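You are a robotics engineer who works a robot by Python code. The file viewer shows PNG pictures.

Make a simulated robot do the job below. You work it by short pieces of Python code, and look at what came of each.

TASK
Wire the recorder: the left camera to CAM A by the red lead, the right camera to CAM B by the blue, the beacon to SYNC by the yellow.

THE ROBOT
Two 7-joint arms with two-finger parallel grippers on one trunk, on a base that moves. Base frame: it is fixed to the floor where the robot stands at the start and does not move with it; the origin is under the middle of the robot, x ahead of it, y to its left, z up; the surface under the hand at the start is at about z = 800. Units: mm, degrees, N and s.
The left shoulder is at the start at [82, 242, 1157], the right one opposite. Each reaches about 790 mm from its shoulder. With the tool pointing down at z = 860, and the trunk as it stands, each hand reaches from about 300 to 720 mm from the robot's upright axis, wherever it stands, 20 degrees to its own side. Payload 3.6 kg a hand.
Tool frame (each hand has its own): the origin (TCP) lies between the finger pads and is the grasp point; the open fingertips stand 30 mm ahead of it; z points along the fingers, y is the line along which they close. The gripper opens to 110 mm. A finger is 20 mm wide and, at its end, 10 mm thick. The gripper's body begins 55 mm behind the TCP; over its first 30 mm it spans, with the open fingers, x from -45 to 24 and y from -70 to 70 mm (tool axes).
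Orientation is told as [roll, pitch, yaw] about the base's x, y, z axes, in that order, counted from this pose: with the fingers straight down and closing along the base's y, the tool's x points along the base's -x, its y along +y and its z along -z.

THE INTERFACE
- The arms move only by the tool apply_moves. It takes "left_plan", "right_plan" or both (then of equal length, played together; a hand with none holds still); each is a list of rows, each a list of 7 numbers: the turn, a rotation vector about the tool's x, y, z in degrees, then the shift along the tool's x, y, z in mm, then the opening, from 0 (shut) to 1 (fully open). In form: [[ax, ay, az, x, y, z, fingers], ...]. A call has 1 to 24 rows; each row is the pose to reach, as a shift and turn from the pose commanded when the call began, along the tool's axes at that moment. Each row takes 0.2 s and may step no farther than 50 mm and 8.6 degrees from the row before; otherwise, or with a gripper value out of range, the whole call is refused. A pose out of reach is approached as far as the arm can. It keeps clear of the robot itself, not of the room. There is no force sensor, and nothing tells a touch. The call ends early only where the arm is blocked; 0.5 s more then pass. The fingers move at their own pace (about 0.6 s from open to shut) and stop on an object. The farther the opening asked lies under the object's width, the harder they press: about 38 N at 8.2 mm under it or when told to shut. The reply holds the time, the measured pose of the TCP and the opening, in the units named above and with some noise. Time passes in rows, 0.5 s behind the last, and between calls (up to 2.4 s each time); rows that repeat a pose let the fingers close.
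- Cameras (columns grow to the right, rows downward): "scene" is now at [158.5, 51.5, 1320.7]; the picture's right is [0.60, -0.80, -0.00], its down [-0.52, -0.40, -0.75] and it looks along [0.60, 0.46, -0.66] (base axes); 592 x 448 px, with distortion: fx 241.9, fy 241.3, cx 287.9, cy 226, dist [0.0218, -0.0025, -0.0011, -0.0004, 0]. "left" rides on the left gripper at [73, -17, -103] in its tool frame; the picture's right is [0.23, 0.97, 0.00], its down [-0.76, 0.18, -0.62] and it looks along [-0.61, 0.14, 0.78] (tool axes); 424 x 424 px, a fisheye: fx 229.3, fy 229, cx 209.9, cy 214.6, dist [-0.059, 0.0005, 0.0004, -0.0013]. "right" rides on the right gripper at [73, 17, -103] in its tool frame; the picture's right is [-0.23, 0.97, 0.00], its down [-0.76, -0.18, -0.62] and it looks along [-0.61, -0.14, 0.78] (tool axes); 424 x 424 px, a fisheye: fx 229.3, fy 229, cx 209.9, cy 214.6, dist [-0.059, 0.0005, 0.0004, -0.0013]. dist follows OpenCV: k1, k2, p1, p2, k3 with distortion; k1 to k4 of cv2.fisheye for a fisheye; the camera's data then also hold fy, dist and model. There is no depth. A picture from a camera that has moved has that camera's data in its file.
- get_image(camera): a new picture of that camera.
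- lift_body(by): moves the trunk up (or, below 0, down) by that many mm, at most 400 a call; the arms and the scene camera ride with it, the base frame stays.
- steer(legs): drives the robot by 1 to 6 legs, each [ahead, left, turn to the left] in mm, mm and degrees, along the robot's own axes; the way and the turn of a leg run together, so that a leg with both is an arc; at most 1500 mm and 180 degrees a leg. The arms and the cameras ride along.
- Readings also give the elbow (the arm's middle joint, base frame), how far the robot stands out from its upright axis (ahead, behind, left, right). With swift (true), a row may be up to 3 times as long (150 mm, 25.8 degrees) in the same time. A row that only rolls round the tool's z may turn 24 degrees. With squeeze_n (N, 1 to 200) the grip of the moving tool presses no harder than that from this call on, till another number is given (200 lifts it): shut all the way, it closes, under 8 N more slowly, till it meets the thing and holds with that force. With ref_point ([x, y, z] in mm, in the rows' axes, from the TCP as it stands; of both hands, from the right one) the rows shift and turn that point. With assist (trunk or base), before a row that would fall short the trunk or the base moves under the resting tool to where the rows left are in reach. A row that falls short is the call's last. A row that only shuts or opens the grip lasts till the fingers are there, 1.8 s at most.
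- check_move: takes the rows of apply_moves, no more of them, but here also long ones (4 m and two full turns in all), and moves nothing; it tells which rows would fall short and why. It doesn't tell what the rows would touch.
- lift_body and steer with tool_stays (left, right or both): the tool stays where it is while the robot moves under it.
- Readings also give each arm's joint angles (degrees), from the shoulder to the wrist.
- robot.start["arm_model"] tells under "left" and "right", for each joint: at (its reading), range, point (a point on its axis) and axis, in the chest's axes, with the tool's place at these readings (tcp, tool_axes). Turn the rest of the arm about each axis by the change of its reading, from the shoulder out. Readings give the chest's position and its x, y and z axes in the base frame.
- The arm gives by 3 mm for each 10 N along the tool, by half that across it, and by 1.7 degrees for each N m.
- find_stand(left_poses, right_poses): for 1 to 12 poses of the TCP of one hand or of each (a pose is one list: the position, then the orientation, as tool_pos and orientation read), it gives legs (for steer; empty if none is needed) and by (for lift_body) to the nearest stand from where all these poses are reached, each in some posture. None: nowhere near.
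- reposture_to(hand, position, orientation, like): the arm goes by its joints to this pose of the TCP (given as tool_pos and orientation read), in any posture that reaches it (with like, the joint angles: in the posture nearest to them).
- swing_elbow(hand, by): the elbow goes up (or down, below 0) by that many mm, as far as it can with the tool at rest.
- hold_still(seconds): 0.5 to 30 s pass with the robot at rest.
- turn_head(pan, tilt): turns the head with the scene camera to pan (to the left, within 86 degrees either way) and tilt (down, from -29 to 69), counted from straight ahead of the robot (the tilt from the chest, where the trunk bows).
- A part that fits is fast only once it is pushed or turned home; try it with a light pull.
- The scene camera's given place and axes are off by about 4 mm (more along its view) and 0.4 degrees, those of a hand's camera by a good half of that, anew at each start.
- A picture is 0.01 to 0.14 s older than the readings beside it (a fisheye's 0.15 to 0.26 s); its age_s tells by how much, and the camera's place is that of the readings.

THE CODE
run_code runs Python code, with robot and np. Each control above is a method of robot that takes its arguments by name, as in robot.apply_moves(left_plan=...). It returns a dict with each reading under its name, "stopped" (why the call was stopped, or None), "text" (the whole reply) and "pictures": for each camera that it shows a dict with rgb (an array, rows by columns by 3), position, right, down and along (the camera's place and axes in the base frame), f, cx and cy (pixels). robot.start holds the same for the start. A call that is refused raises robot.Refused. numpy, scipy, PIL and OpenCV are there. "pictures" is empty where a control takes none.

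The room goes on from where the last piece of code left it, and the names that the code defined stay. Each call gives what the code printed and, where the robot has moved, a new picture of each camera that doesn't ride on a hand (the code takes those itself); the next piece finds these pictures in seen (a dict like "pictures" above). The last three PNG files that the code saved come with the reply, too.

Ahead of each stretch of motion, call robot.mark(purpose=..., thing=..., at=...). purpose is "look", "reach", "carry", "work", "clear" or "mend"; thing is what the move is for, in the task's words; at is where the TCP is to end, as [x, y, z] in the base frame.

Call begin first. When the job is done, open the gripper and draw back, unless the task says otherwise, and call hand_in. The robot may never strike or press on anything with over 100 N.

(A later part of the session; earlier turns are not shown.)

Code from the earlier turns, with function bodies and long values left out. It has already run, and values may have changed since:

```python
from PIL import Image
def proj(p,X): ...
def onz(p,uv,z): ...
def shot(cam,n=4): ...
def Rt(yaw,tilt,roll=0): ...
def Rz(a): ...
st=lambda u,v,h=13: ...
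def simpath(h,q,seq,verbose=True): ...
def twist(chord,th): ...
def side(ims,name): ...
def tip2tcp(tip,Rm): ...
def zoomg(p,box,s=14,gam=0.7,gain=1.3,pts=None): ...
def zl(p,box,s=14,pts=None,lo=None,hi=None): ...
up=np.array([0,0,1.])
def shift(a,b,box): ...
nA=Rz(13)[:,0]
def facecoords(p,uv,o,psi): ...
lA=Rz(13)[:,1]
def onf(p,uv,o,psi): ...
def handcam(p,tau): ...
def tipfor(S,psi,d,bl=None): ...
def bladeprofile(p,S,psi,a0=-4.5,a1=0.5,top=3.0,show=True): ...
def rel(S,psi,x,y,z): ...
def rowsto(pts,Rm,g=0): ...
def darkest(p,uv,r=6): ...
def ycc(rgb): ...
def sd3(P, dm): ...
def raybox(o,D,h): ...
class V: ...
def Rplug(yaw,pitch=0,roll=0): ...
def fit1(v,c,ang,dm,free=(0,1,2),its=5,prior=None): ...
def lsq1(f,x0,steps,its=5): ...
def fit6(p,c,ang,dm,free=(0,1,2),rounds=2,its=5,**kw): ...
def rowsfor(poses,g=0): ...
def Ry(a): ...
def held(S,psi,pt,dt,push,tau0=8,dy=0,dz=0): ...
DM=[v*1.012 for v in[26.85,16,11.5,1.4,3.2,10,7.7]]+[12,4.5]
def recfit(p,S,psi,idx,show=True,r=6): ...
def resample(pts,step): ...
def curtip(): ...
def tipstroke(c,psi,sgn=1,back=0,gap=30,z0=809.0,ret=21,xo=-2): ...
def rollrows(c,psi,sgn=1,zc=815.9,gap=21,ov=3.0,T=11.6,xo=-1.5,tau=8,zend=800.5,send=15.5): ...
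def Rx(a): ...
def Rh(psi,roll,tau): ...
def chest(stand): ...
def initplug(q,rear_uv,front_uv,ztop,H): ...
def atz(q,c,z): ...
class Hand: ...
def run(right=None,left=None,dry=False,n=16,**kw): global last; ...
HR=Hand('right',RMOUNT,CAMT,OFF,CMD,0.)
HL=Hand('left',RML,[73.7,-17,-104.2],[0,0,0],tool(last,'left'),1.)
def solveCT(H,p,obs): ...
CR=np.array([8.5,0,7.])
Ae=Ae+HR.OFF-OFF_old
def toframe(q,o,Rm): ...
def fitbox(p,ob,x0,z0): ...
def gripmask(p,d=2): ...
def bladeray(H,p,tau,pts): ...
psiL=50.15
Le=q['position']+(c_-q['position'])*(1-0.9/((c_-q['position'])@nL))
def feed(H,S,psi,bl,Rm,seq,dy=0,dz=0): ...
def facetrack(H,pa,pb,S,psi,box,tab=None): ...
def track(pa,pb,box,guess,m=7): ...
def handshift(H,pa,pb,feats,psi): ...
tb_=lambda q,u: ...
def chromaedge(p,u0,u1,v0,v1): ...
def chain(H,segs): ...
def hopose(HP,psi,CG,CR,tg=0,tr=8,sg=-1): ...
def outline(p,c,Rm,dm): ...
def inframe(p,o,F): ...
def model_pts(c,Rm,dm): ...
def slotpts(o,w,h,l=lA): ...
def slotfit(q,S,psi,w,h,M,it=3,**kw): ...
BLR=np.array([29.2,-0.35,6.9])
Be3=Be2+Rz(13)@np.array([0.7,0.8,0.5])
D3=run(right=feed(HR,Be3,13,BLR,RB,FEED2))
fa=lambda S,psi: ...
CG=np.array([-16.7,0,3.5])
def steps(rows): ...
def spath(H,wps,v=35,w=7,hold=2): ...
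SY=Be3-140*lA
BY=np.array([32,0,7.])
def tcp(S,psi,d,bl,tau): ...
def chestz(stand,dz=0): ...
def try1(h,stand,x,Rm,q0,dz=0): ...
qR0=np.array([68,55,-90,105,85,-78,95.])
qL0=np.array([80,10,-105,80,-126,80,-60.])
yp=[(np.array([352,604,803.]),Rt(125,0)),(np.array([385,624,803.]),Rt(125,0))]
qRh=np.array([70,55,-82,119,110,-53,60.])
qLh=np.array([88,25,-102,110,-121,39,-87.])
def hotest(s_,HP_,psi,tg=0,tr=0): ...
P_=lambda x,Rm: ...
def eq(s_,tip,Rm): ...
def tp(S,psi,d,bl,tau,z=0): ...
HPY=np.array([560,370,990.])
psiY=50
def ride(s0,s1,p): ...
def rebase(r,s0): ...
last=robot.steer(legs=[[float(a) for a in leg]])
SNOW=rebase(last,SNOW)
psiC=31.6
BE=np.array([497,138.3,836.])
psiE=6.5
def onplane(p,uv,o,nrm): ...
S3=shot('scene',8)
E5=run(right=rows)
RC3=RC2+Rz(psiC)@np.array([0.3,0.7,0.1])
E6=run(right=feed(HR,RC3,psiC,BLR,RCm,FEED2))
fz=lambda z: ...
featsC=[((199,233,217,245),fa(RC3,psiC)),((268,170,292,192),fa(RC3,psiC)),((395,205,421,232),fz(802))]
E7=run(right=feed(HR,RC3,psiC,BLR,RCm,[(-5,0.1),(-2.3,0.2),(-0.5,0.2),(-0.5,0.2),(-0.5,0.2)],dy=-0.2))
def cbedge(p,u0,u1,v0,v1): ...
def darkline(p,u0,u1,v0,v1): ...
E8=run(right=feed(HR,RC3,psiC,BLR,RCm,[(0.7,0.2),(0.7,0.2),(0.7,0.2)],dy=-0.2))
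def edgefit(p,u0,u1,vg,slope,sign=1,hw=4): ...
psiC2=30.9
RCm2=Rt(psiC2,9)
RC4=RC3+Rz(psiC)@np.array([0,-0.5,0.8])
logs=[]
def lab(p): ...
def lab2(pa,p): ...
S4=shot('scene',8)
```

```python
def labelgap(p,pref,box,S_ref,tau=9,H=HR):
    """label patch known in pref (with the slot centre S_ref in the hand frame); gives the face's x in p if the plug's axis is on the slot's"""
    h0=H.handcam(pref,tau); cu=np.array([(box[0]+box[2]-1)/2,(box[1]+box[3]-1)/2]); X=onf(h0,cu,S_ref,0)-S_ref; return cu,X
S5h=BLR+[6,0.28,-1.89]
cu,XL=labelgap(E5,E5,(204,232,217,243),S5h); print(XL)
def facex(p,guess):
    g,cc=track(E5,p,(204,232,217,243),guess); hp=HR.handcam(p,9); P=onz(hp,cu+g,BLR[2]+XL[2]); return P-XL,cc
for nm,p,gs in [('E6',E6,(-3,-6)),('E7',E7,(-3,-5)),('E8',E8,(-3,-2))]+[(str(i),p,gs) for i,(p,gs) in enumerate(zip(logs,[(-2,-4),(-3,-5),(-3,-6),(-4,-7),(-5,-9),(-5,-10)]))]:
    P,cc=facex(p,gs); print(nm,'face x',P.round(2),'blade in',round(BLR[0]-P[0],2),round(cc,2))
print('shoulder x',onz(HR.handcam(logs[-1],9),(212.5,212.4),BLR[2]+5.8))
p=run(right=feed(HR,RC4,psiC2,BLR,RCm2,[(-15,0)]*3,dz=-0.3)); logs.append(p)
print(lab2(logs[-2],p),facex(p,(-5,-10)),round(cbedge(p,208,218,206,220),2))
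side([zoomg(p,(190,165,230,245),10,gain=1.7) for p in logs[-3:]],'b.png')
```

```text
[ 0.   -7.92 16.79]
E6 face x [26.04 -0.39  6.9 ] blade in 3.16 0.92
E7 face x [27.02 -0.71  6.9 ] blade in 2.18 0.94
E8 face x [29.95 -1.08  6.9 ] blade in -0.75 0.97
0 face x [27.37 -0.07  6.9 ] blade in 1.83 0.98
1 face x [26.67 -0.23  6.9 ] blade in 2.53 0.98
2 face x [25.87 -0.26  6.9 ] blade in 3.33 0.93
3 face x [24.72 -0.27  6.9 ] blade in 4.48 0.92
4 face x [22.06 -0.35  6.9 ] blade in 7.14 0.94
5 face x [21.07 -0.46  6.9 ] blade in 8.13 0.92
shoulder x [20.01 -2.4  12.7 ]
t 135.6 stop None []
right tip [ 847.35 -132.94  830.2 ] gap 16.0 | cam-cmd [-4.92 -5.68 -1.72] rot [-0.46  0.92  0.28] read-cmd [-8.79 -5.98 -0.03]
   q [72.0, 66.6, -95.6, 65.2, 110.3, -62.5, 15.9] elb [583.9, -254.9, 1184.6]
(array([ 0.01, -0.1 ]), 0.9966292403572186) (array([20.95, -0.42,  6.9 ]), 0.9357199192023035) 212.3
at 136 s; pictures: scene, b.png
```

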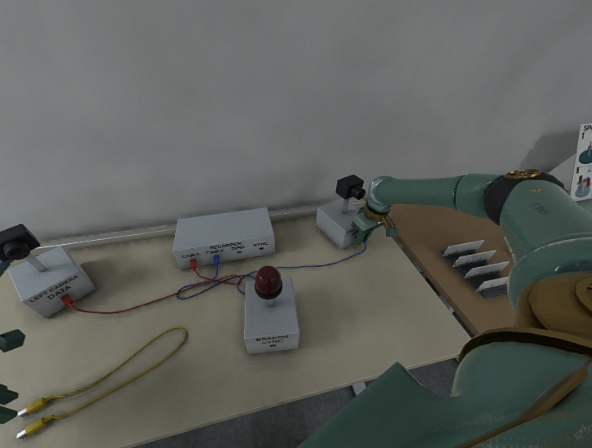

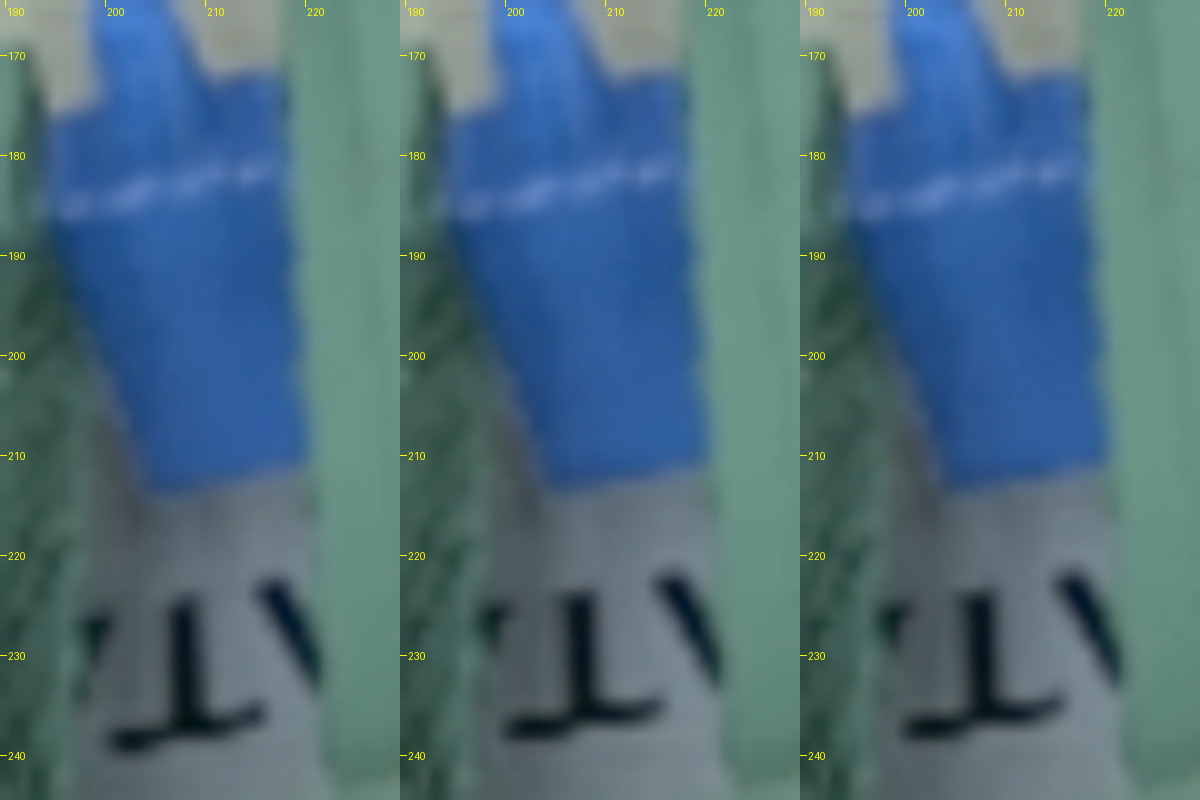

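```python
robot.mark(purpose='work',thing='blue plug in the right camera (light pull)',at=list(tip2tcp(tipfor(RC4,psiC2,-6.2,BLR),RCm2)))
E9=run(right=feed(HR,RC4,psiC2,BLR,RCm2,[(-11.5,0),(-8.2,0),(-6.0,0),(-6.0,0),(-6.0,0)],dz=-0.3))
print(lab2(logs[-1],E9),facex(E9,(-5,-10)),round(cbedge(E9,208,218,206,220),2))
side([zoomg(p,(190,165,230,245),10,gain=1.7) for p in (logs[-1],E9)],'b.png')
```

```text
t 136.7 stop None []
right tip [ 839.63 -137.56  830.2 ] gap 16.0 | cam-cmd [ 1.47 -1.34 -2.65] rot [0.12 0.2  0.08] read-cmd [-1.56 -1.35 -0.53]
   q [71.7, 67.9, -95.5, 67.2, 109.0, -60.8, 16.7] elb [578.4, -261.4, 1186.9]
(array([0.12, 0.4 ]), 0.9788831897047016) (array([21.3 , -0.45,  6.9 ]), 0.9124817517954965) 212.29
at 137 s; pictures: scene, b.png
```

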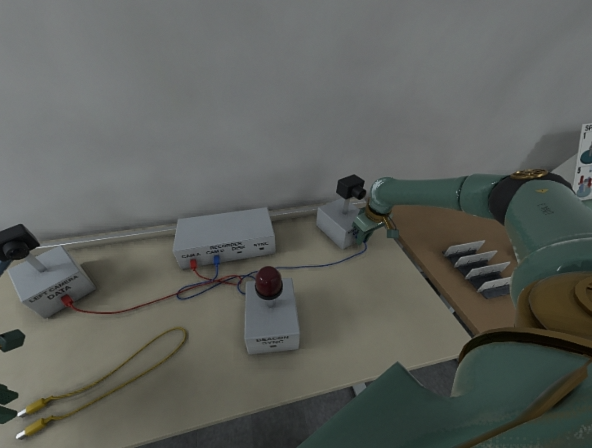

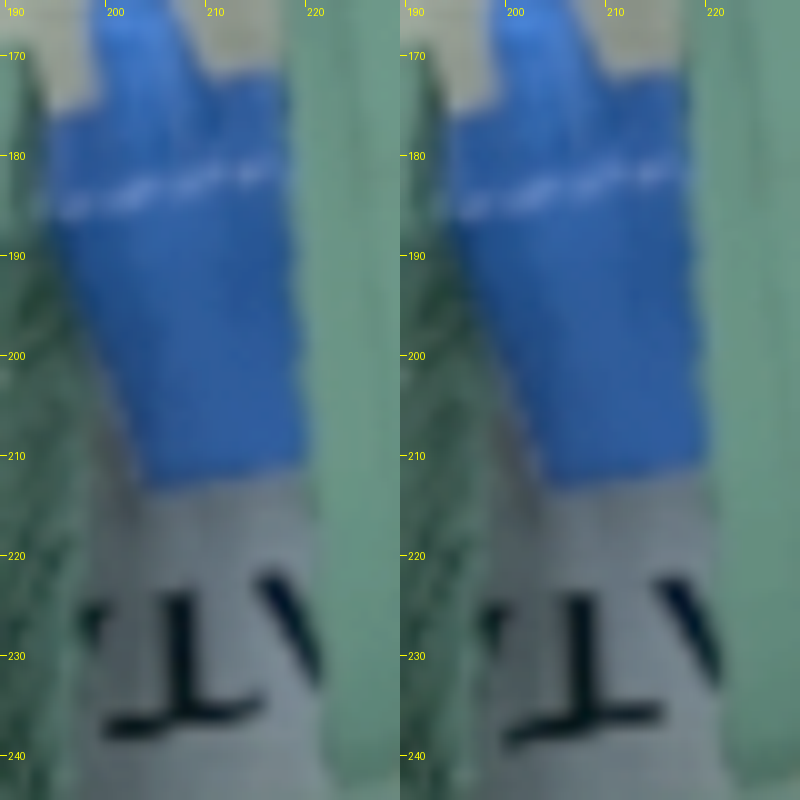

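```python
BLn=np.array([29.2,0,6.9])
tasks=[('LC','left',tcp(Le,psiL,-14,BLn,9),qL0+[5,5,-8,5,-5,-5,-45]),('A','right',tcp(Ae,13,-14,BLn,9),qR0),('B','right',tcp(Be3,13,-14,BLn,9),qR0),('SY','right',tcp(SY,13,-16,BY,0),qR0),('BE35','right',tcp(BE,psiE,25,BY,4),qR0+[10,-20,-20,20,0,0,50]),('BE','right',tcp(BE,psiE,-10,BY,4),qR0+[10,-20,-20,20,0,0,50]),('Y1','left',(tip2tcp(*yp[0]),yp[0][1]),qL0),('Y2','left',(tip2tcp(*yp[1]),yp[1][1]),qL0)]
a,Ra,b,Rb=hopose(HPY,psiY,CG,CR,0,0); tasks+=[('HR','right',(tip2tcp(b,Rb),Rb),qRh),('HL','left',(tip2tcp(a,Ra),Ra),qLh)]
out=[]
for u in(200,240,280):
  for v in (100,160,220):
    for hd in (22,32,42):
        s_=st(u,v,hd); r_=[]
        for nm,h,(x,Rm),q0 in tasks:
            q,e,m,c,el=try1(h,s_,x,Rm,q0); r_.append((nm,e,m,q[3]))
        print((u,v,hd),' '.join(f"{nm}:{'X%d'%e if e>1 else '%d/%d'%(j4,m)}" for nm,e,m,j4 in r_))
```

```text
(200, 100, 22) LC:50/25 A:X16 B:37/20 SY:52/42 BE35:132/11 BE:128/15 Y1:112/29 Y2:105/35 HR:81/30 HL:120/23
(200, 100, 32) LC:X2 A:40/25 B:61/41 SY:70/59 BE35:138/5 BE:135/8 Y1:105/32 Y2:96/37 HR:94/33 HL:110/33
(200, 100, 42) LC:X31 A:62/45 B:76/58 SY:82/58 BE35:143/0 BE:141/2 Y1:95/35 Y2:85/39 HR:105/37 HL:100/43
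(200, 160, 22) LC:57/36 A:32/17 B:53/34 SY:58/51 BE35:138/5 BE:134/9 Y1:118/22 Y2:110/28 HR:89/28 HL:120/23
(200, 160, 32) LC:31/19 A:58/39 B:71/52 SY:73/59 BE35:143/0 BE:140/3 Y1:110/26 Y2:101/31 HR:101/31 HL:110/33
(200, 160, 42) LC:X22 A:75/57 B:84/58 SY:85/58 BE35:X28 BE:X10 Y1:101/30 Y2:91/35 HR:111/32 HL:100/37
(200, 220, 22) LC:61/36 A:51/32 B:63/44 SY:60/58 BE35:141/2 BE:137/6 Y1:121/17 Y2:113/23 HR:95/25 HL:117/17
(200, 220, 32) LC:37/26 A:70/50 B:78/58 SY:75/59 BE35:X17 BE:142/1 Y1:113/22 Y2:105/27 HR:106/27 HL:107/27
(200, 220, 42) LC:X18 A:83/58 B:90/53 SY:85/58 BE35:X42 BE:X19 Y1:104/26 Y2:95/31 HR:115/28 HL:97/28
(240, 100, 22) LC:67/35 A:31/10 B:57/28 SY:68/49 BE35:136/7 BE:133/10 Y1:119/24 Y2:112/31 HR:91/35 HL:129/14
(240, 100, 32) LC:48/24 A:57/31 B:73/45 SY:82/57 BE35:141/2 BE:139/4 Y1:112/28 Y2:104/33 HR:103/40 HL:120/23
(240, 100, 42) LC:X5 A:74/48 B:87/56 SY:93/50 BE35:X8 BE:X2 Y1:103/31 Y2:95/36 HR:113/30 HL:110/33
(240, 160, 22) LC:72/35 A:54/26 B:68/39 SY:73/57 BE35:142/1 BE:139/4 Y1:124/17 Y2:117/23 HR:99/33 HL:128/15
(240, 160, 32) LC:56/34 A:71/43 B:83/55 SY:86/57 BE35:X18 BE:X3 Y1:117/21 Y2:110/27 HR:110/33 HL:119/24
(240, 160, 42) LC:26/15 A:85/56 B:94/49 SY:96/47 BE35:X41 BE:X32 Y1:109/26 Y2:100/31 HR:120/23 HL:110/33
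(240, 220, 22) LC:75/35 A:67/38 B:77/49 SY:75/58 BE35:X14 BE:142/1 Y1:127/12 Y2:121/18 HR:105/29 HL:126/9
(240, 220, 32) LC:59/36 A:81/54 B:89/54 SY:87/56 BE35:X41 BE:X21 Y1:120/16 Y2:113/22 HR:115/28 HL:116/18
(240, 220, 42) LC:35/16 A:93/50 B:100/43 SY:96/47 BE35:X57 BE:X45 Y1:112/22 Y2:104/27 HR:124/19 HL:107/28
(280, 100, 22) LC:79/33 A:52/18 B:70/32 SY:81/53 BE35:138/5 BE:136/7 Y1:124/19 Y2:118/25 HR:100/41 HL:137/6
(280, 100, 32) LC:65/34 A:69/34 B:84/47 SY:93/50 BE35:142/1 BE:141/2 Y1:118/23 Y2:111/29 HR:111/32 HL:128/15
(280, 100, 42) LC:46/21 A:83/50 B:95/48 SY:103/40 BE35:X11 BE:X12 Y1:111/27 Y2:103/32 HR:121/22 HL:119/24
(280, 160, 22) LC:85/33 A:68/30 B:80/43 SY:85/56 BE35:X8 BE:143/0 Y1:130/11 Y2:124/18 HR:108/35 HL:137/6
(280, 160, 32) LC:71/34 A:82/46 B:92/51 SY:96/47 BE35:X28 BE:X22 Y1:124/16 Y2:117/22 HR:118/25 HL:128/15
(280, 160, 42) LC:54/31 A:94/49 B:103/40 SY:105/38 BE35:X43 BE:X43 Y1:116/21 Y2:109/27 HR:128/15 HL:119/24
(280, 220, 22) LC:87/33 A:79/41 B:88/53 SY:87/56 BE35:X36 BE:X18 Y1:133/6 Y2:127/13 HR:114/29 HL:133/1
(280, 220, 32) LC:74/34 A:91/52 B:99/44 SY:97/46 BE35:X54 BE:X44 Y1:127/13 Y2:120/17 HR:124/19 HL:125/10
(280, 220, 42) LC:58/27 A:102/41 B:108/35 SY:105/38 BE35:X60 BE:X59 Y1:119/16 Y2:112/22 HR:132/11 HL:116/19
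at 137 s; pictures: none, as the robot has not moved
```

```python
for u,v,hd in [(205,130,27),(215,150,27),(230,160,28)]:
    s_=st(u,v,hd); a,Ra,b,Rb=hopose(HPY,psiY,CG,CR,0,0)
    seqR=[((800,-120,1000),Rt(25,9)),tp(Ae,13,0,BLn,9,45),tp(Ae,13,-15,BLn,9),tp(Ae,13,0,BLn,9,45),tp(Be3,13,-15,BLn,9),tp(Be3,13,0,BLn,9,100),(b-Rb[:,2]*45,Rb),(b,Rb),((720,290,960),Rh(20,5,0)),tp(SY,13,15,BY,0,8),tp(SY,13,-16,BY,0),((720,290,990),Rh(20,5,0)),(b,Rb),((450,260,960),Rh(20,10,0)),tp(BE,psiE,25,BY,4,8),tp(BE,psiE,-16,BY,4),tp(BE,psiE,5,BY,4,60)]
    rowsR=HR.rows([eq(s_,*p) for p in seqR],20)
    lp=((420,560,1000),Rt(90,0))
    seqL=[tp(Le,psiL,0,BLn,9,45),tp(Le,psiL,-15,BLn,9),tp(Le,psiL,0,BLn,9,45),(yp[1][0]+up*50,yp[1][1]),yp[1],(yp[1][0]+up*100,Rt(110,0)),(a,Ra),(a,Ra),(a-Ra[:,2]*70,Ra),yp[0],(yp[0][0]+up*100,Rt(110,0)),(a,Ra),(a,Ra),lp,lp,lp,lp]
    rowsL=HL.rows([eq(s_,*p) for p in seqL],20)
    print((u,v,hd),s_)
    try: print(robot.check_move(right_plan=rowsR,left_plan=rowsL)['text'])
    except robot.Refused as e: print(e)
    if u==215:
        simpath('right',np.array(last['right_joint angles']),[(str(i),s_,tip2tcp(np.array(p[0],float),p[1]),p[1]) for i,p in enumerate(seqR)])
        simpath('left',np.array(last['left_joint angles']),[(str(i),s_,tip2tcp(np.array(p[0],float),p[1]),p[1]) for i,p in enumerate(seqL[:14])])
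```

```text
(205, 130, 27) [170.5  172.78  27.  ]
right hand would fall short: row 15, 17 (row 15: the arm would meet the robot's body; short by 171.0 mm and 17.0 degrees; the last pose is in reach with the trunk moved by 50.0 mm; with assist the robot looks for a place from which the rows are in reach)
(215, 150, 27) [175.75 194.52  27.  ]
right hand would fall short: row 14, 15, 17 (row 14: the arm would meet the robot's body; short by 9.0 mm and 3.0 degrees; the last pose is in reach with the trunk moved by 50.0 mm; with assist the robot looks for a place from which the rows are in reach)
  0 [ 89.  89. -89.  93. 115. -90.  33.] m 49 err 0.0 0.0 elbow [ 509. -258. 1245.] clr 299
  1 [ 81.  12. -96.  64.  97. -87.  96.] m 35 err 0.0 0.0 elbow [ 620.  110. 1166.] clr 90
  2 [ 76.   7. -95.  52.  93. -81.  87.] m 30 err 0.0 0.0 elbow [ 603.  130. 1140.] clr 61
  3 [ 80.  12. -95.  64.  96. -87.  96.] m 35 err 0.0 0.0 elbow [ 620.  110. 1164.] clr 88
  4 [ 75.  20. -95.  67.  91. -81.  89.] m 43 err 0.0 0.0 elbow [ 627.   60. 1142.] clr 62
  5 [ 86.  26. -94.  82. 101. -93. 100.] m 49 err 0.0 0.0 elbow [ 645.   35. 1197.] clr 126
  6 [ 73.  38. -73.  98. 136. -84.  53.] m 28 err 0.0 0.0 elbow [ 634.  -36. 1155.] clr 118
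  7 [ 69.  34. -74.  98. 129. -80.  53.] m 35 err 0.0 0.0 elbow [ 628.  -20. 1134.] clr 84
  8 [ 88.  34. -91.  86. 115. -96.  89.] m 49 err 0.0 0.0 elbow [ 648.   -5. 1210.] clr 152
  9 [ 74.  43. -93.  82. 101. -84.  81.] m 54 err 0.0 0.0 elbow [ 630.  -62. 1157.] clr 92
  10 [ 74.  38. -91.  72. 102. -84.  74.] m 56 err 0.0 0.0 elbow [ 632.  -38. 1150.] clr 101
  11 [  90.   34.  -89.   88.  119. -100.   91.] m 45 err 0.0 0.0 elbow [ 650.   -7. 1224.] clr 171
  12 [ 68.  34. -73.  98. 129. -81.  54.] m 35 err 0.0 0.0 elbow [ 627.  -19. 1131.] clr 83
  13 [ 85.  32. -98. 140.  98. -94. 144.] m 4 err 0.0 0.0 elbow [ 646.    1. 1195.] clr 118
  14 [  63.   46. -113.  143.   68. -104.  158.] m 1 err 0.0 0.0 elbow [ 602.  -92. 1111.] clr 71
  15 [  65.   50. -110.  138.   69.  -96.  147.] m 6 err 0.0 0.0 elbow [ 604. -107. 1128.] clr 41
  16 [  70.   50. -107.  144.   81. -108.  158.] m 0 err 29.1 5.0 elbow [ 614. -101. 1145.] clr 69
  0 [  92.   26. -117.   66. -109.   69. -133.] m 30 err 0.0 0.0 elbow [ 325.  668. 1218.] clr 419
  1 [  85.   22. -115.   53. -107.   66. -139.] m 32 err 0.0 0.0 elbow [ 338.  648. 1181.] clr 423
  2 [  92.   26. -116.   66. -110.   70. -133.] m 31 err 0.0 0.0 elbow [ 324.  669. 1216.] clr 419
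  3 [  87.   60. -114.  115. -130.   75.  -42.] m 29 err 0.0 0.0 elbow [ 159.  743. 1210.] clr 432
  4 [  80.   56. -114.  109. -132.   69.  -40.] m 32 err 0.0 0.0 elbow [ 172.  737. 1184.] clr 426
  5 [  95.   62. -115.  120. -127.   81.  -60.] m 24 err 0.0 0.0 elbow [ 148.  747. 1235.] clr 443
  6 [  88.   37. -102.  119. -135.   42.  -72.] m 25 err 0.0 0.0 elbow [ 278.  702. 1208.] clr 300
  7 [  88.   37. -102.  119. -135.   42.  -72.] m 25 err 0.0 0.0 elbow [ 277.  702. 1207.] clr 300
  8 [  95.   48. -102.  129. -126.   44.  -77.] m 15 err 0.0 0.0 elbow [ 228.  728. 1242.] clr 361
  9 [  75.   60. -112.  116. -140.   72.  -36.] m 24 err 0.0 0.0 elbow [ 146.  739. 1176.] clr 421
  10 [  90.   67. -111.  128. -133.   84.  -57.] m 16 err 0.0 0.0 elbow [ 122.  747. 1225.] clr 438
  11 [  86.   37. -100.  119. -135.   44.  -74.] m 25 err 0.0 0.0 elbow [ 275.  702. 1199.] clr 300
  12 [  86.   37. -100.  119. -135.   44.  -74.] m 25 err 0.0 0.0 elbow [ 274.  702. 1199.] clr 300
  13 [ 108.   53. -110.  125. -118.   92.  -73.] m 19 err 0.0 0.0 elbow [ 199.  736. 1283.] clr 411
(230, 160, 28) [188.11 207.64  28.  ]
right hand would fall short: row 14, 15, 16, 17 (row 14: the arm would meet the robot's body; short by 22.0 mm and 7.0 degrees; the last pose is in reach with the trunk moved by 50.0 mm; with assist the robot looks for a place from which the rows are in reach)
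at 137 s; pictures: scene
```

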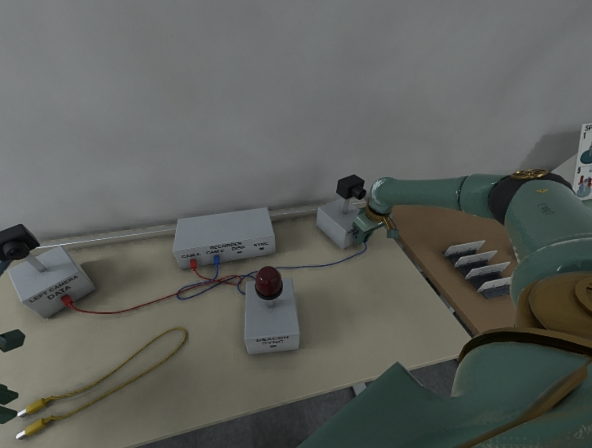

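```python
SB=st(255,190,30); print(SB)
t0=tipfor(RC4,psiC2,-8.0,BLR)-up*0.3; nC=Rz(psiC2)[:,0]
tcR=np.array([745,-60,980.]); print(ride(SNOW,SB,tcR))
tlL=ride(SB,SNOW,tipfor(Le,psiL,35,BLn)+up*70); RlL=Rt(psiL+SNOW[2]-SB[2],9); print(tlL)
rowsR=chain(HR,[lambda H:H.rows([(t0,RCm2)],0),lambda H:H.rows([(t0,RCm2)]*2,30),
      lambda H:spath(H,[(t0+up*22-nC*2,RCm2,30),(t0+up*60-nC*25,RCm2,30),(tcR,Rt(20,9),30)],v=30,hold=2)])
rowsL=spath(HL,[(np.array([430,590,890.]),Rt(100,3),28),(tlL,RlL,30)],v=30,w=7.5,hold=0)
print(len(rowsR),len(rowsL)); run(right=rowsR,left=rowsL,dry=True)
robot.mark(purpose='clear',thing='blue plug in the right camera',at=list(tip2tcp(tcR,Rt(20,9))))
F1,G1=run(right=rowsR,left=rowsL)
side([Image.fromarray(F1['rgb']).resize((848,848),Image.LANCZOS),Image.fromarray(G1['rgb']).resize((848,848),Image.LANCZOS)],'a.png')
S5=shot('scene',8); side([zoomg(S5,(330,205,390,265),10),zoomg(S5,(175,235,235,295),10),zoomg(S5,(40,275,100,335),10)],'b.png')
```

```text
[205.72 242.49  30.  ]
[801.7   80.85 980.  ]
[506.37 495.38 898.5 ]
14 13
right 14 rows; pred q [ 89.  80. -92. 109. 107. -90.  70.] err 0.0 min margin 35 arm clr 249 cam clr 200 elbow [ 551. -308. 1237.]
left 14 rows; pred q [  99.   26. -119.   89. -117.   72. -114.] err 0.0 min margin 28 arm clr 269 cam clr 211 elbow [ 247.  566. 1249.]
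every row is in reach
t 140.3 stop None []
right tip [745. -60. 980.] gap 29.8 | cam-cmd [ 2.04 -3.41 -1.15] rot [-0.04  0.08  0.26] read-cmd [-0.95 -3.62  0.47]
   q [85.5, 80.2, -87.9, 109.1, 106.9, -91.4, 69.1] elb [551.2, -307.9, 1235.9]
left tip [506.37 495.38 898.5 ] gap 30.0 | cam-cmd [1.49 0.35 0.34] rot [-0.07  0.01  0.01] read-cmd [-2.06 -0.08 -0.43]
   q [98.5, 26.8, -118.6, 89.8, -117.1, 72.7, -113.9] elb [245.5, 566.2, 1251.0]
at 140 s; pictures: scene, a.png, b.png
```

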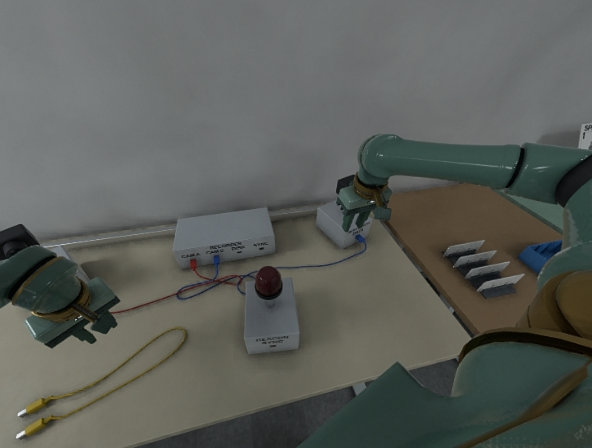

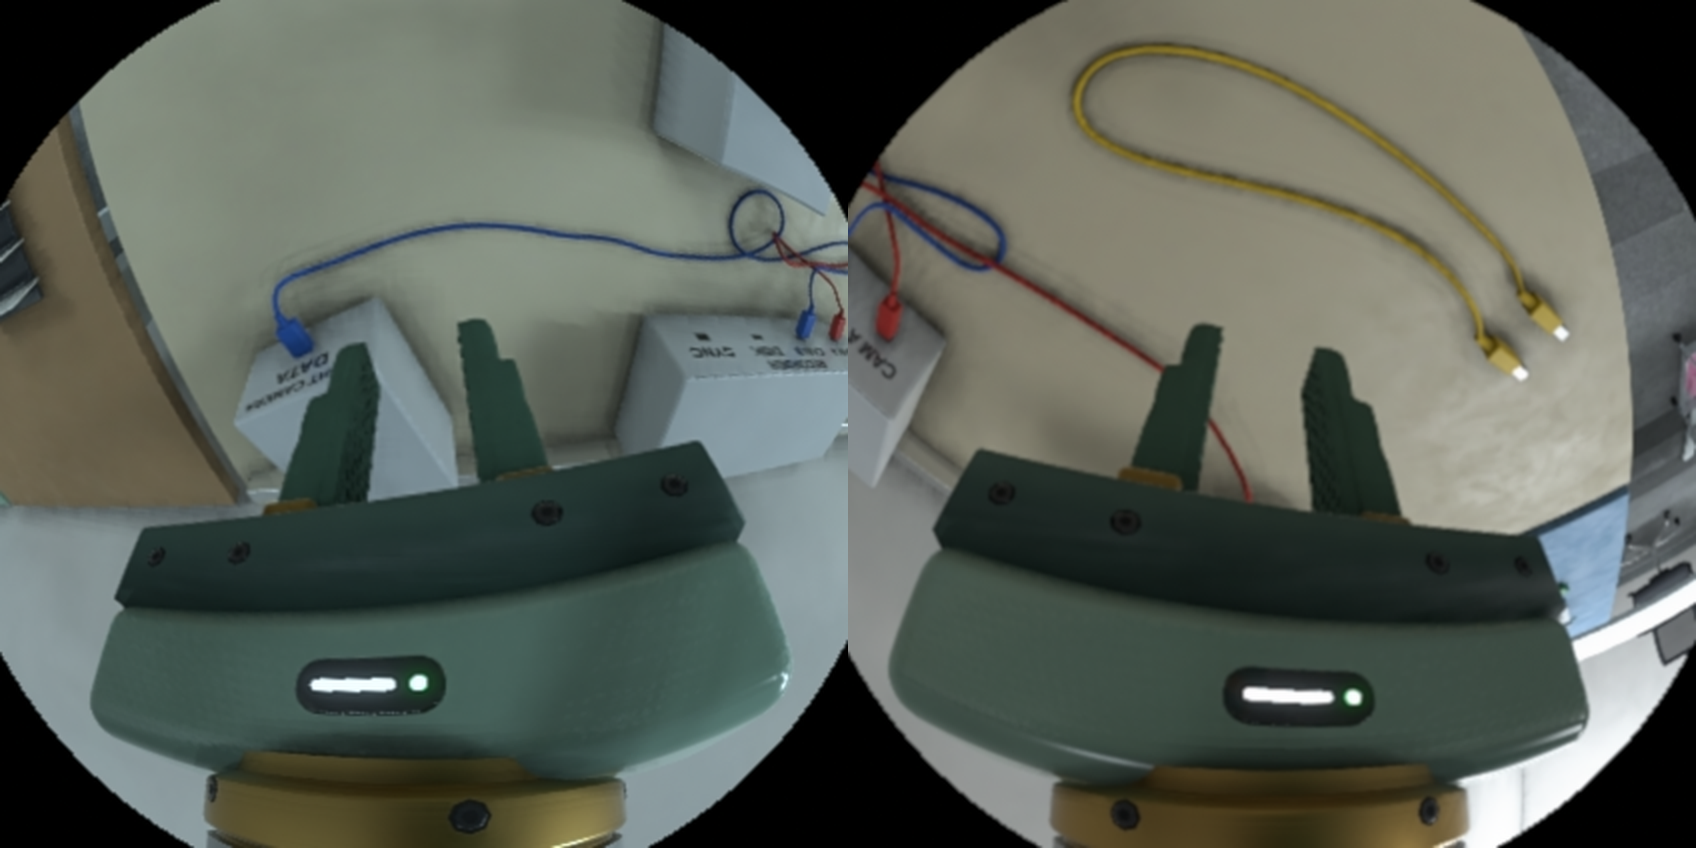

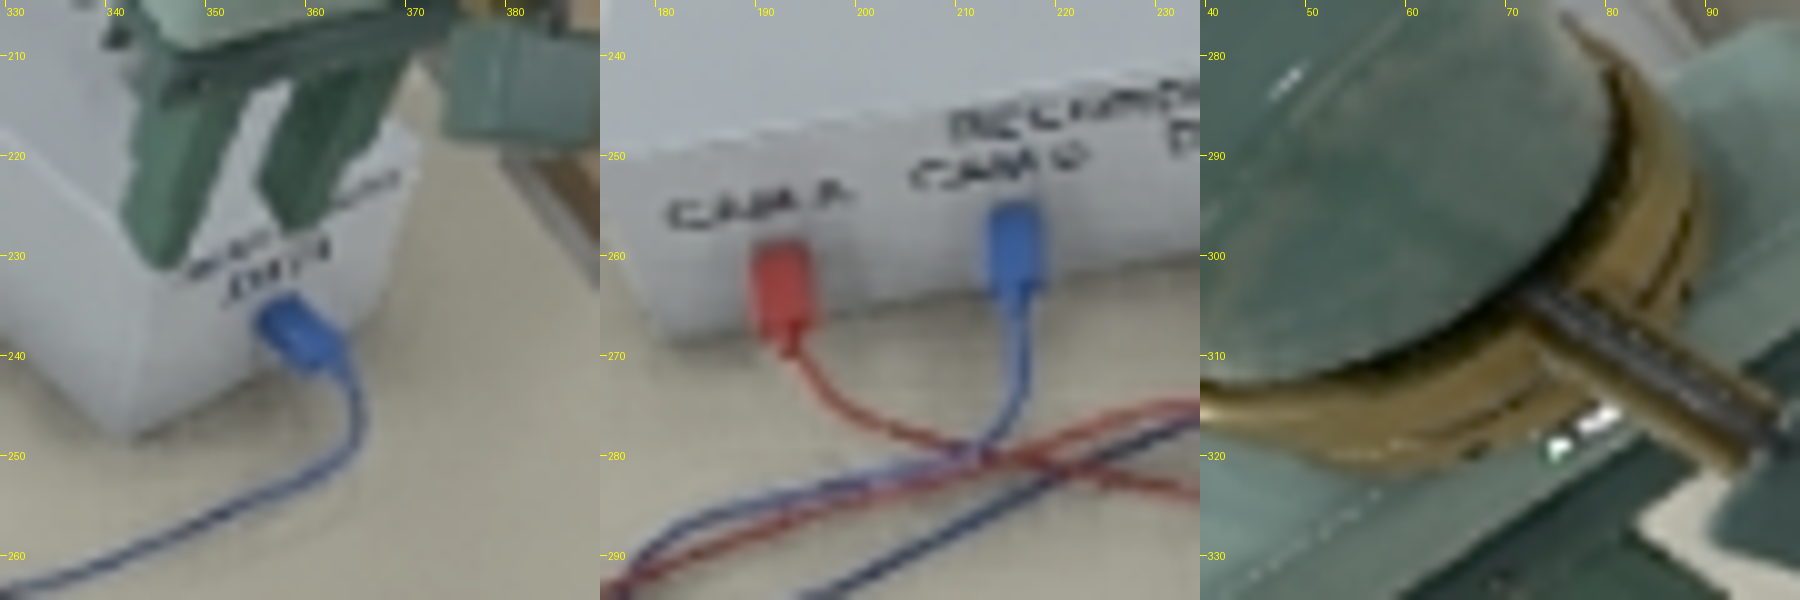

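```python
def drive(S_):
    global last,SNOW
    ch_=Rz(-SNOW[2])[:2,:2]@(S_[:2]-SNOW[:2]); leg=[float(a) for a in twist(ch_,S_[2]-SNOW[2])]
    last=robot.steer(legs=[leg]); print(leg,last['stopped'],last['robot x, y, heading'],last['chest position']); SNOW=rebase(last,SNOW)
robot.mark(purpose='mend',thing='red plugs at the left camera and CAM A, not yet fully home',at=list(tip2tcp(tipfor(Ae,13,-3.5,BLn),Rt(13,9))))
drive(SB)
print(HR.tip(),HL.tip())
RA=Rt(13,9); RLc=Rt(psiL,9)
hA=tipfor(Ae,13,0,BLn)+up*36; hL=tipfor(Le,psiL,0,BLn)+up*36
rowsR=spath(HR,[(np.array([760,230,968.]),Rt(16,9),30),(np.array([722,360,925.]),RA,30),(hA,RA,30)],v=34,hold=2)
rl=spath(HL,[(hL,RLc,30)],v=14,hold=2); rowsL=[[0,0,0,0,0,0,HL.g]]*(len(rowsR)-len(rl))+rl
HR.predict(rowsR); HL.predict(rowsL)
F2,G2=run(right=rowsR,left=rowsL)
side([Image.fromarray(F2['rgb']).resize((848,848),Image.LANCZOS),Image.fromarray(G2['rgb']).resize((848,848),Image.LANCZOS)],'a.png')
side([zoomg(F2,(170,130,250,220),10),zoomg(G2,(170,130,250,220),10)],'b.png')
```

```text
[137.28203559520313, 107.37939113753087, -2.1000000000000014] None [205.0, 245.1, 30.0] [234.8, 260.8, 1250.2]
[800.98  83.45 980.  ] [582.86 647.2  898.5 ]
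right 16 rows; pred q [ 78.  26. -94.  85.  92. -90. 107.] err 0.0 min margin 33 arm clr 97 cam clr 83 elbow [ 669.  104. 1157.]
left 16 rows; pred q [  93.   23. -118.   76. -114.   69. -122.] err 0.0 min margin 28 arm clr 401 cam clr 338 elbow [ 338.  713. 1220.]
t 146.2 stop None []
right tip [722.95 389.47 865.75] gap 29.8 | cam-cmd [-1.28 -3.98 -2.09] rot [-0.22  0.33  0.4 ] read-cmd [-3.79 -4.76 -0.98]
   q [77.9, 27.0, -94.7, 87.1, 92.2, -89.9, 107.9] elb [672.0, 99.9, 1155.5]
left tip [606.01 671.47 864.5 ] gap 30.0 | cam-cmd [ 1.17 -1.09  0.06] rot [-0.17  0.07  0.06] read-cmd [-3.32 -2.59  0.07]
   q [93.1, 23.4, -118.1, 77.2, -114.4, 69.3, -120.9] elb [333.6, 711.7, 1222.5]
at 146 s; pictures: scene, a.png, b.png
```

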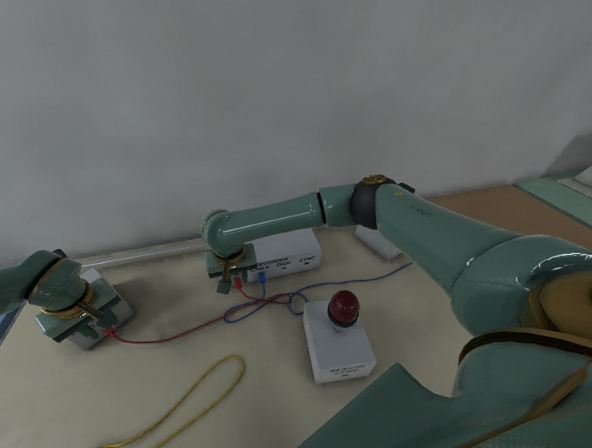

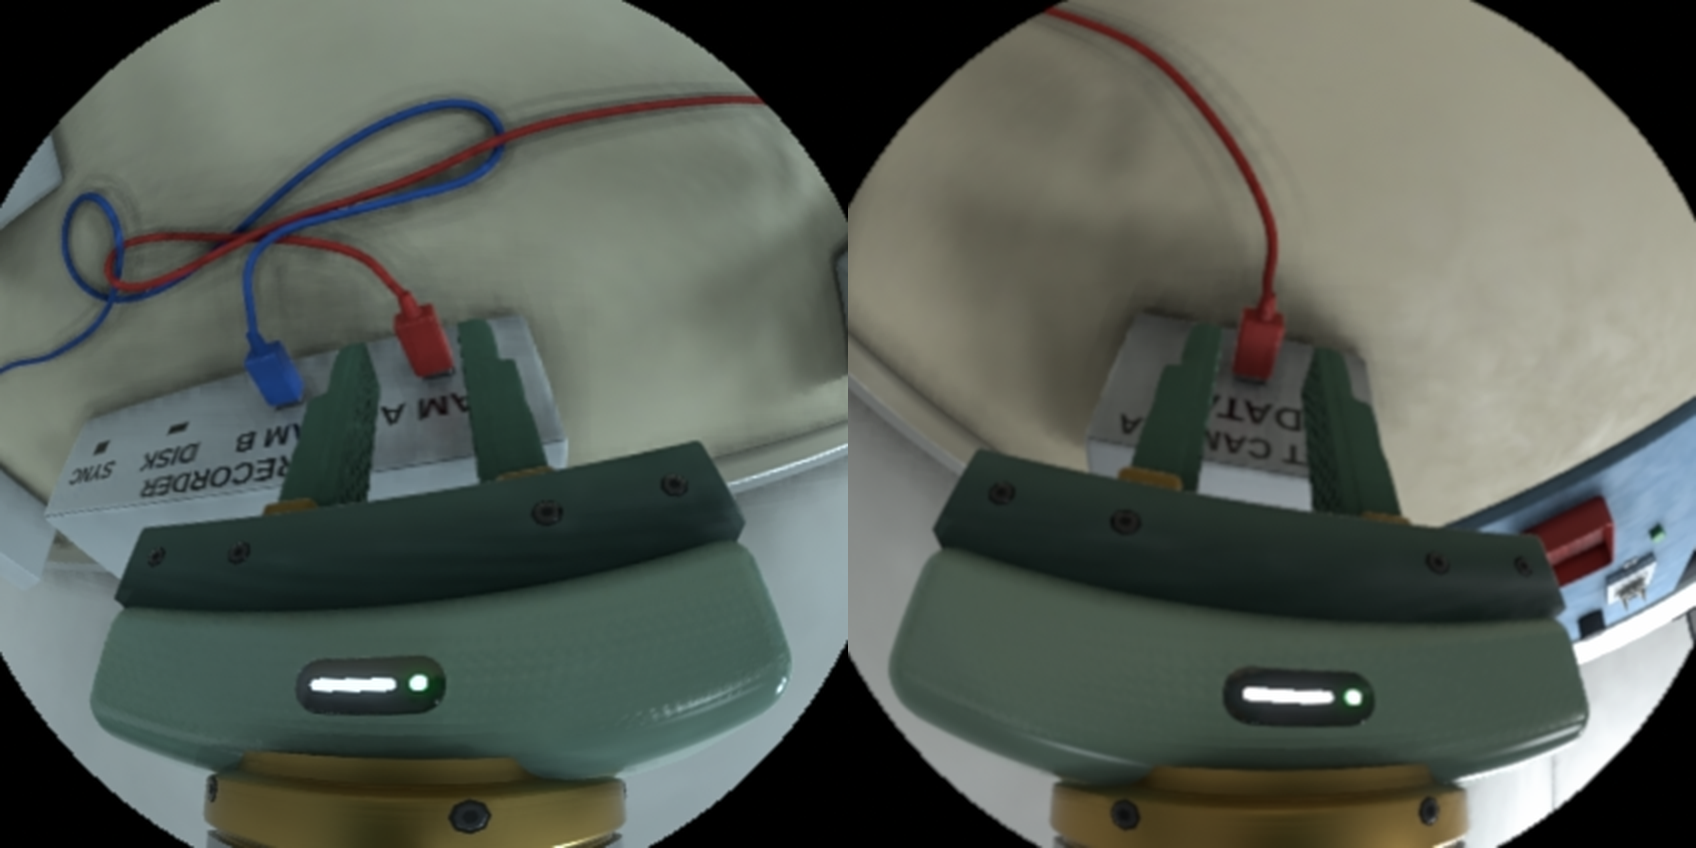

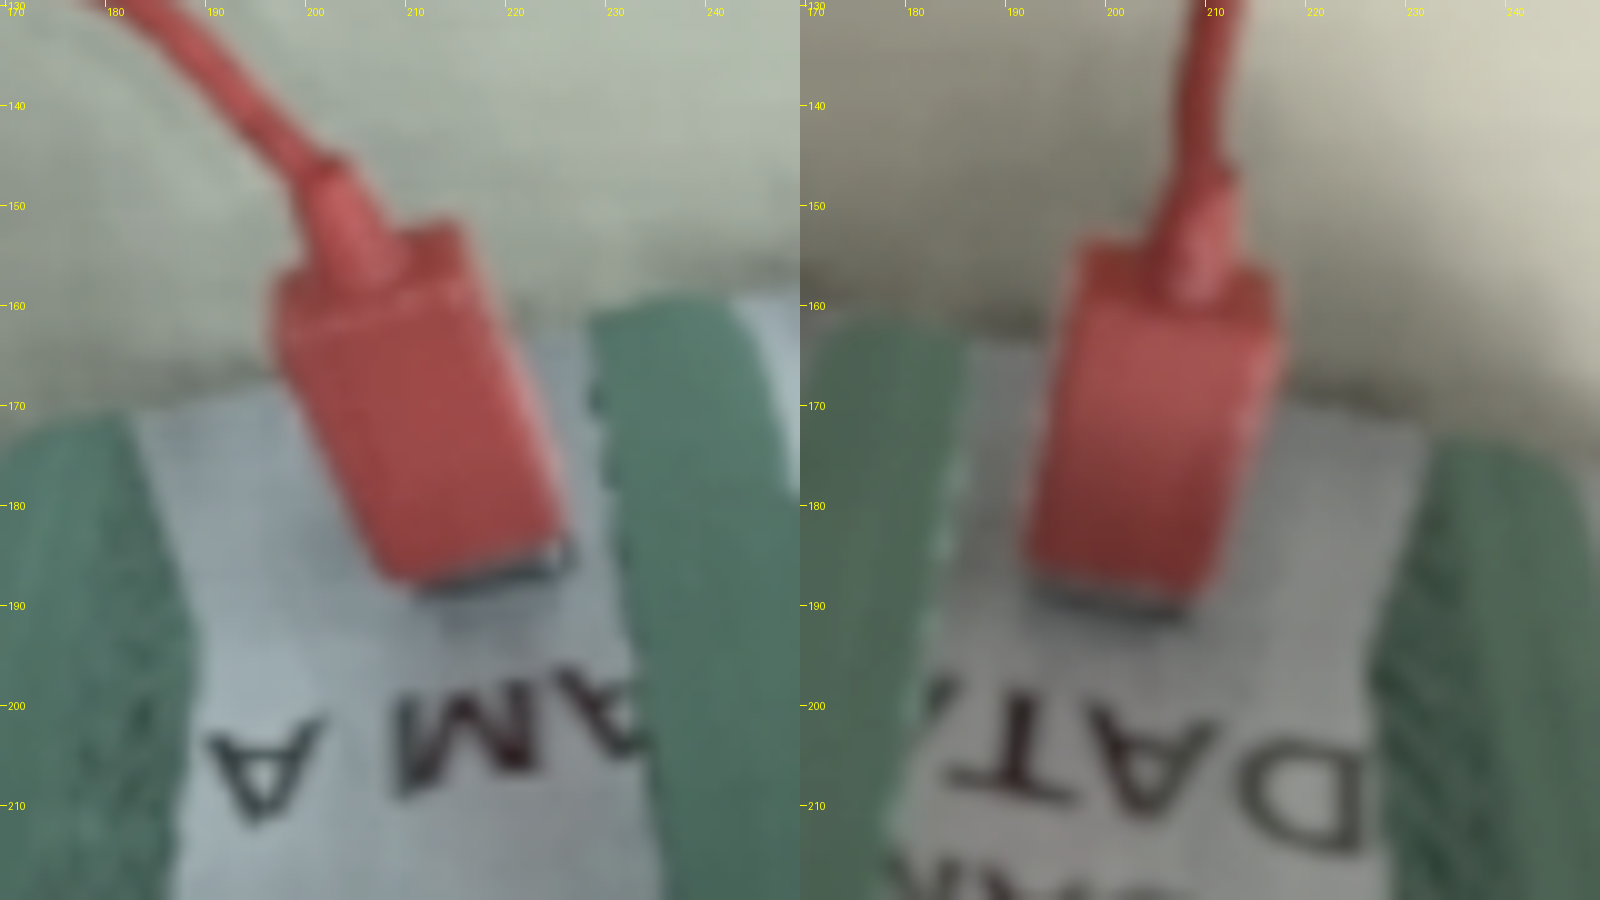

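```python
def cn(H,p): return H.asif(p,(p['cmd'][0]+p['OFF'],p['cmd'][1]))
qa=HR.cl(F2); M=gripmask(F2,1)
oD,x,rms=slotfit(qa,onf(qa,(89,214),Ae,13),13,13.5,6,M); oS,x,rms=slotfit(qa,onf(qa,(50.5,223.5),Ae,13),13,13.2,9.7,M)
print('D',Rz(13).T@(oD-Ae),'S',Rz(13).T@(oS-Ae))
c,ang,v=fit6(qa,Ae-nA*19,[18,0,0],DM,free=(0,2),rounds=3); cA=atz(qa,c,836.6); print('A plug',Rz(13).T@(cA-Ae),'nose tip',Rz(13).T@(cA+Rz(ang[0])[:,0]*22-Ae))
c,ang,v=fit6(qa,Be3-nA*19,[13,0,0],DM,free=(0,2),rounds=3); cB=atz(qa,c,836.6); print('B plug',Rz(13).T@(cB-Ae))
for uv in [(211,189.8),(226.8,186.8)]: print('slot A top corner',Rz(13).T@(onz(qa,uv,839.6)-Ae))
for uv in [(183,170.6),(197,167.8),(245,159.3),(262,157.3),(100,192),(60,204)]: print('edge',Rz(13).T@(onz(qa,uv,803)-Ae))
ql=HL.cl(G2)
c,ang,v=fit6(ql,Le-Rz(psiL)[:,0]*19,[55,0,0],DM,free=(0,2),rounds=3); cL_=atz(ql,c,835.4); print('L plug',Rz(psiL).T@(cL_-Le),'nose tip',Rz(psiL).T@(cL_+Rz(ang[0])[:,0]*22-Le))
for uv in [(192.3,189.3),(208.3,192.2)]: print('slot L top corner',Rz(psiL).T@(onz(ql,uv,838.4)-Le))
for uv in [(187,163.3),(219,168.8),(232,171.8),(149,157),(258,180)]: print('edge',Rz(psiL).T@(onz(ql,uv,801.7)-Le))
side([zoomg(F2,(20,140,300,270),5,pts=proj(qa,[Ae-up*33.7+lA*a for a in np.arange(-240,50,20)]))],'b.png')
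side([zoomg(G2,(110,140,280,250),8,pts=proj(ql,[Le-up*33.7+Rz(psiL)[:,1]*a for a in np.arange(-59,60,11.8)]))],'a.png')
```

```text
D [   0.   -133.03    3.56] S [  -0.   -200.92    3.49]
centre [736.39 392.51 837.4 ] yaw,pitch(nose down),roll [19.5  0.   1.2] rms 1.23
A plug [-14.85  -0.16  -0.05] nose tip [ 7.01  2.32 -0.05]
centre [753.96 326.   834.1 ] yaw,pitch(nose down),roll [13.4  0.  -0.2] rms 1.21
B plug [-15.05 -67.41  -0.05]
slot A top corner [ 3.25 -4.71  2.95]
slot A top corner [3.16 8.98 2.95]
edge [  2.76 -31.68 -33.65]
edge [  2.98 -17.39 -33.65]
edge [  3.69  30.2  -33.65]
edge [  4.64  47.14 -33.65]
edge [   3.35 -133.39  -33.65]
edge [   2.9  -205.51  -33.65]
centre [616.66 685.23 827.92] yaw,pitch(nose down),roll [52.6  0.   9.2] rms 1.64
L plug [-17.14  -0.13   0.  ] nose tip [4.84 0.82 0.  ]
slot L top corner [ 4.13 -6.66  3.  ]
slot L top corner [3.96 7.21 3.  ]
edge [  4.29 -15.35 -33.7 ]
edge [  3.24  16.3  -33.7 ]
edge [  3.46  29.63 -33.7 ]
edge [  4.66 -53.46 -33.7 ]
edge [  6.15  58.39 -33.7 ]
at 146 s; pictures: b.png, a.png
```

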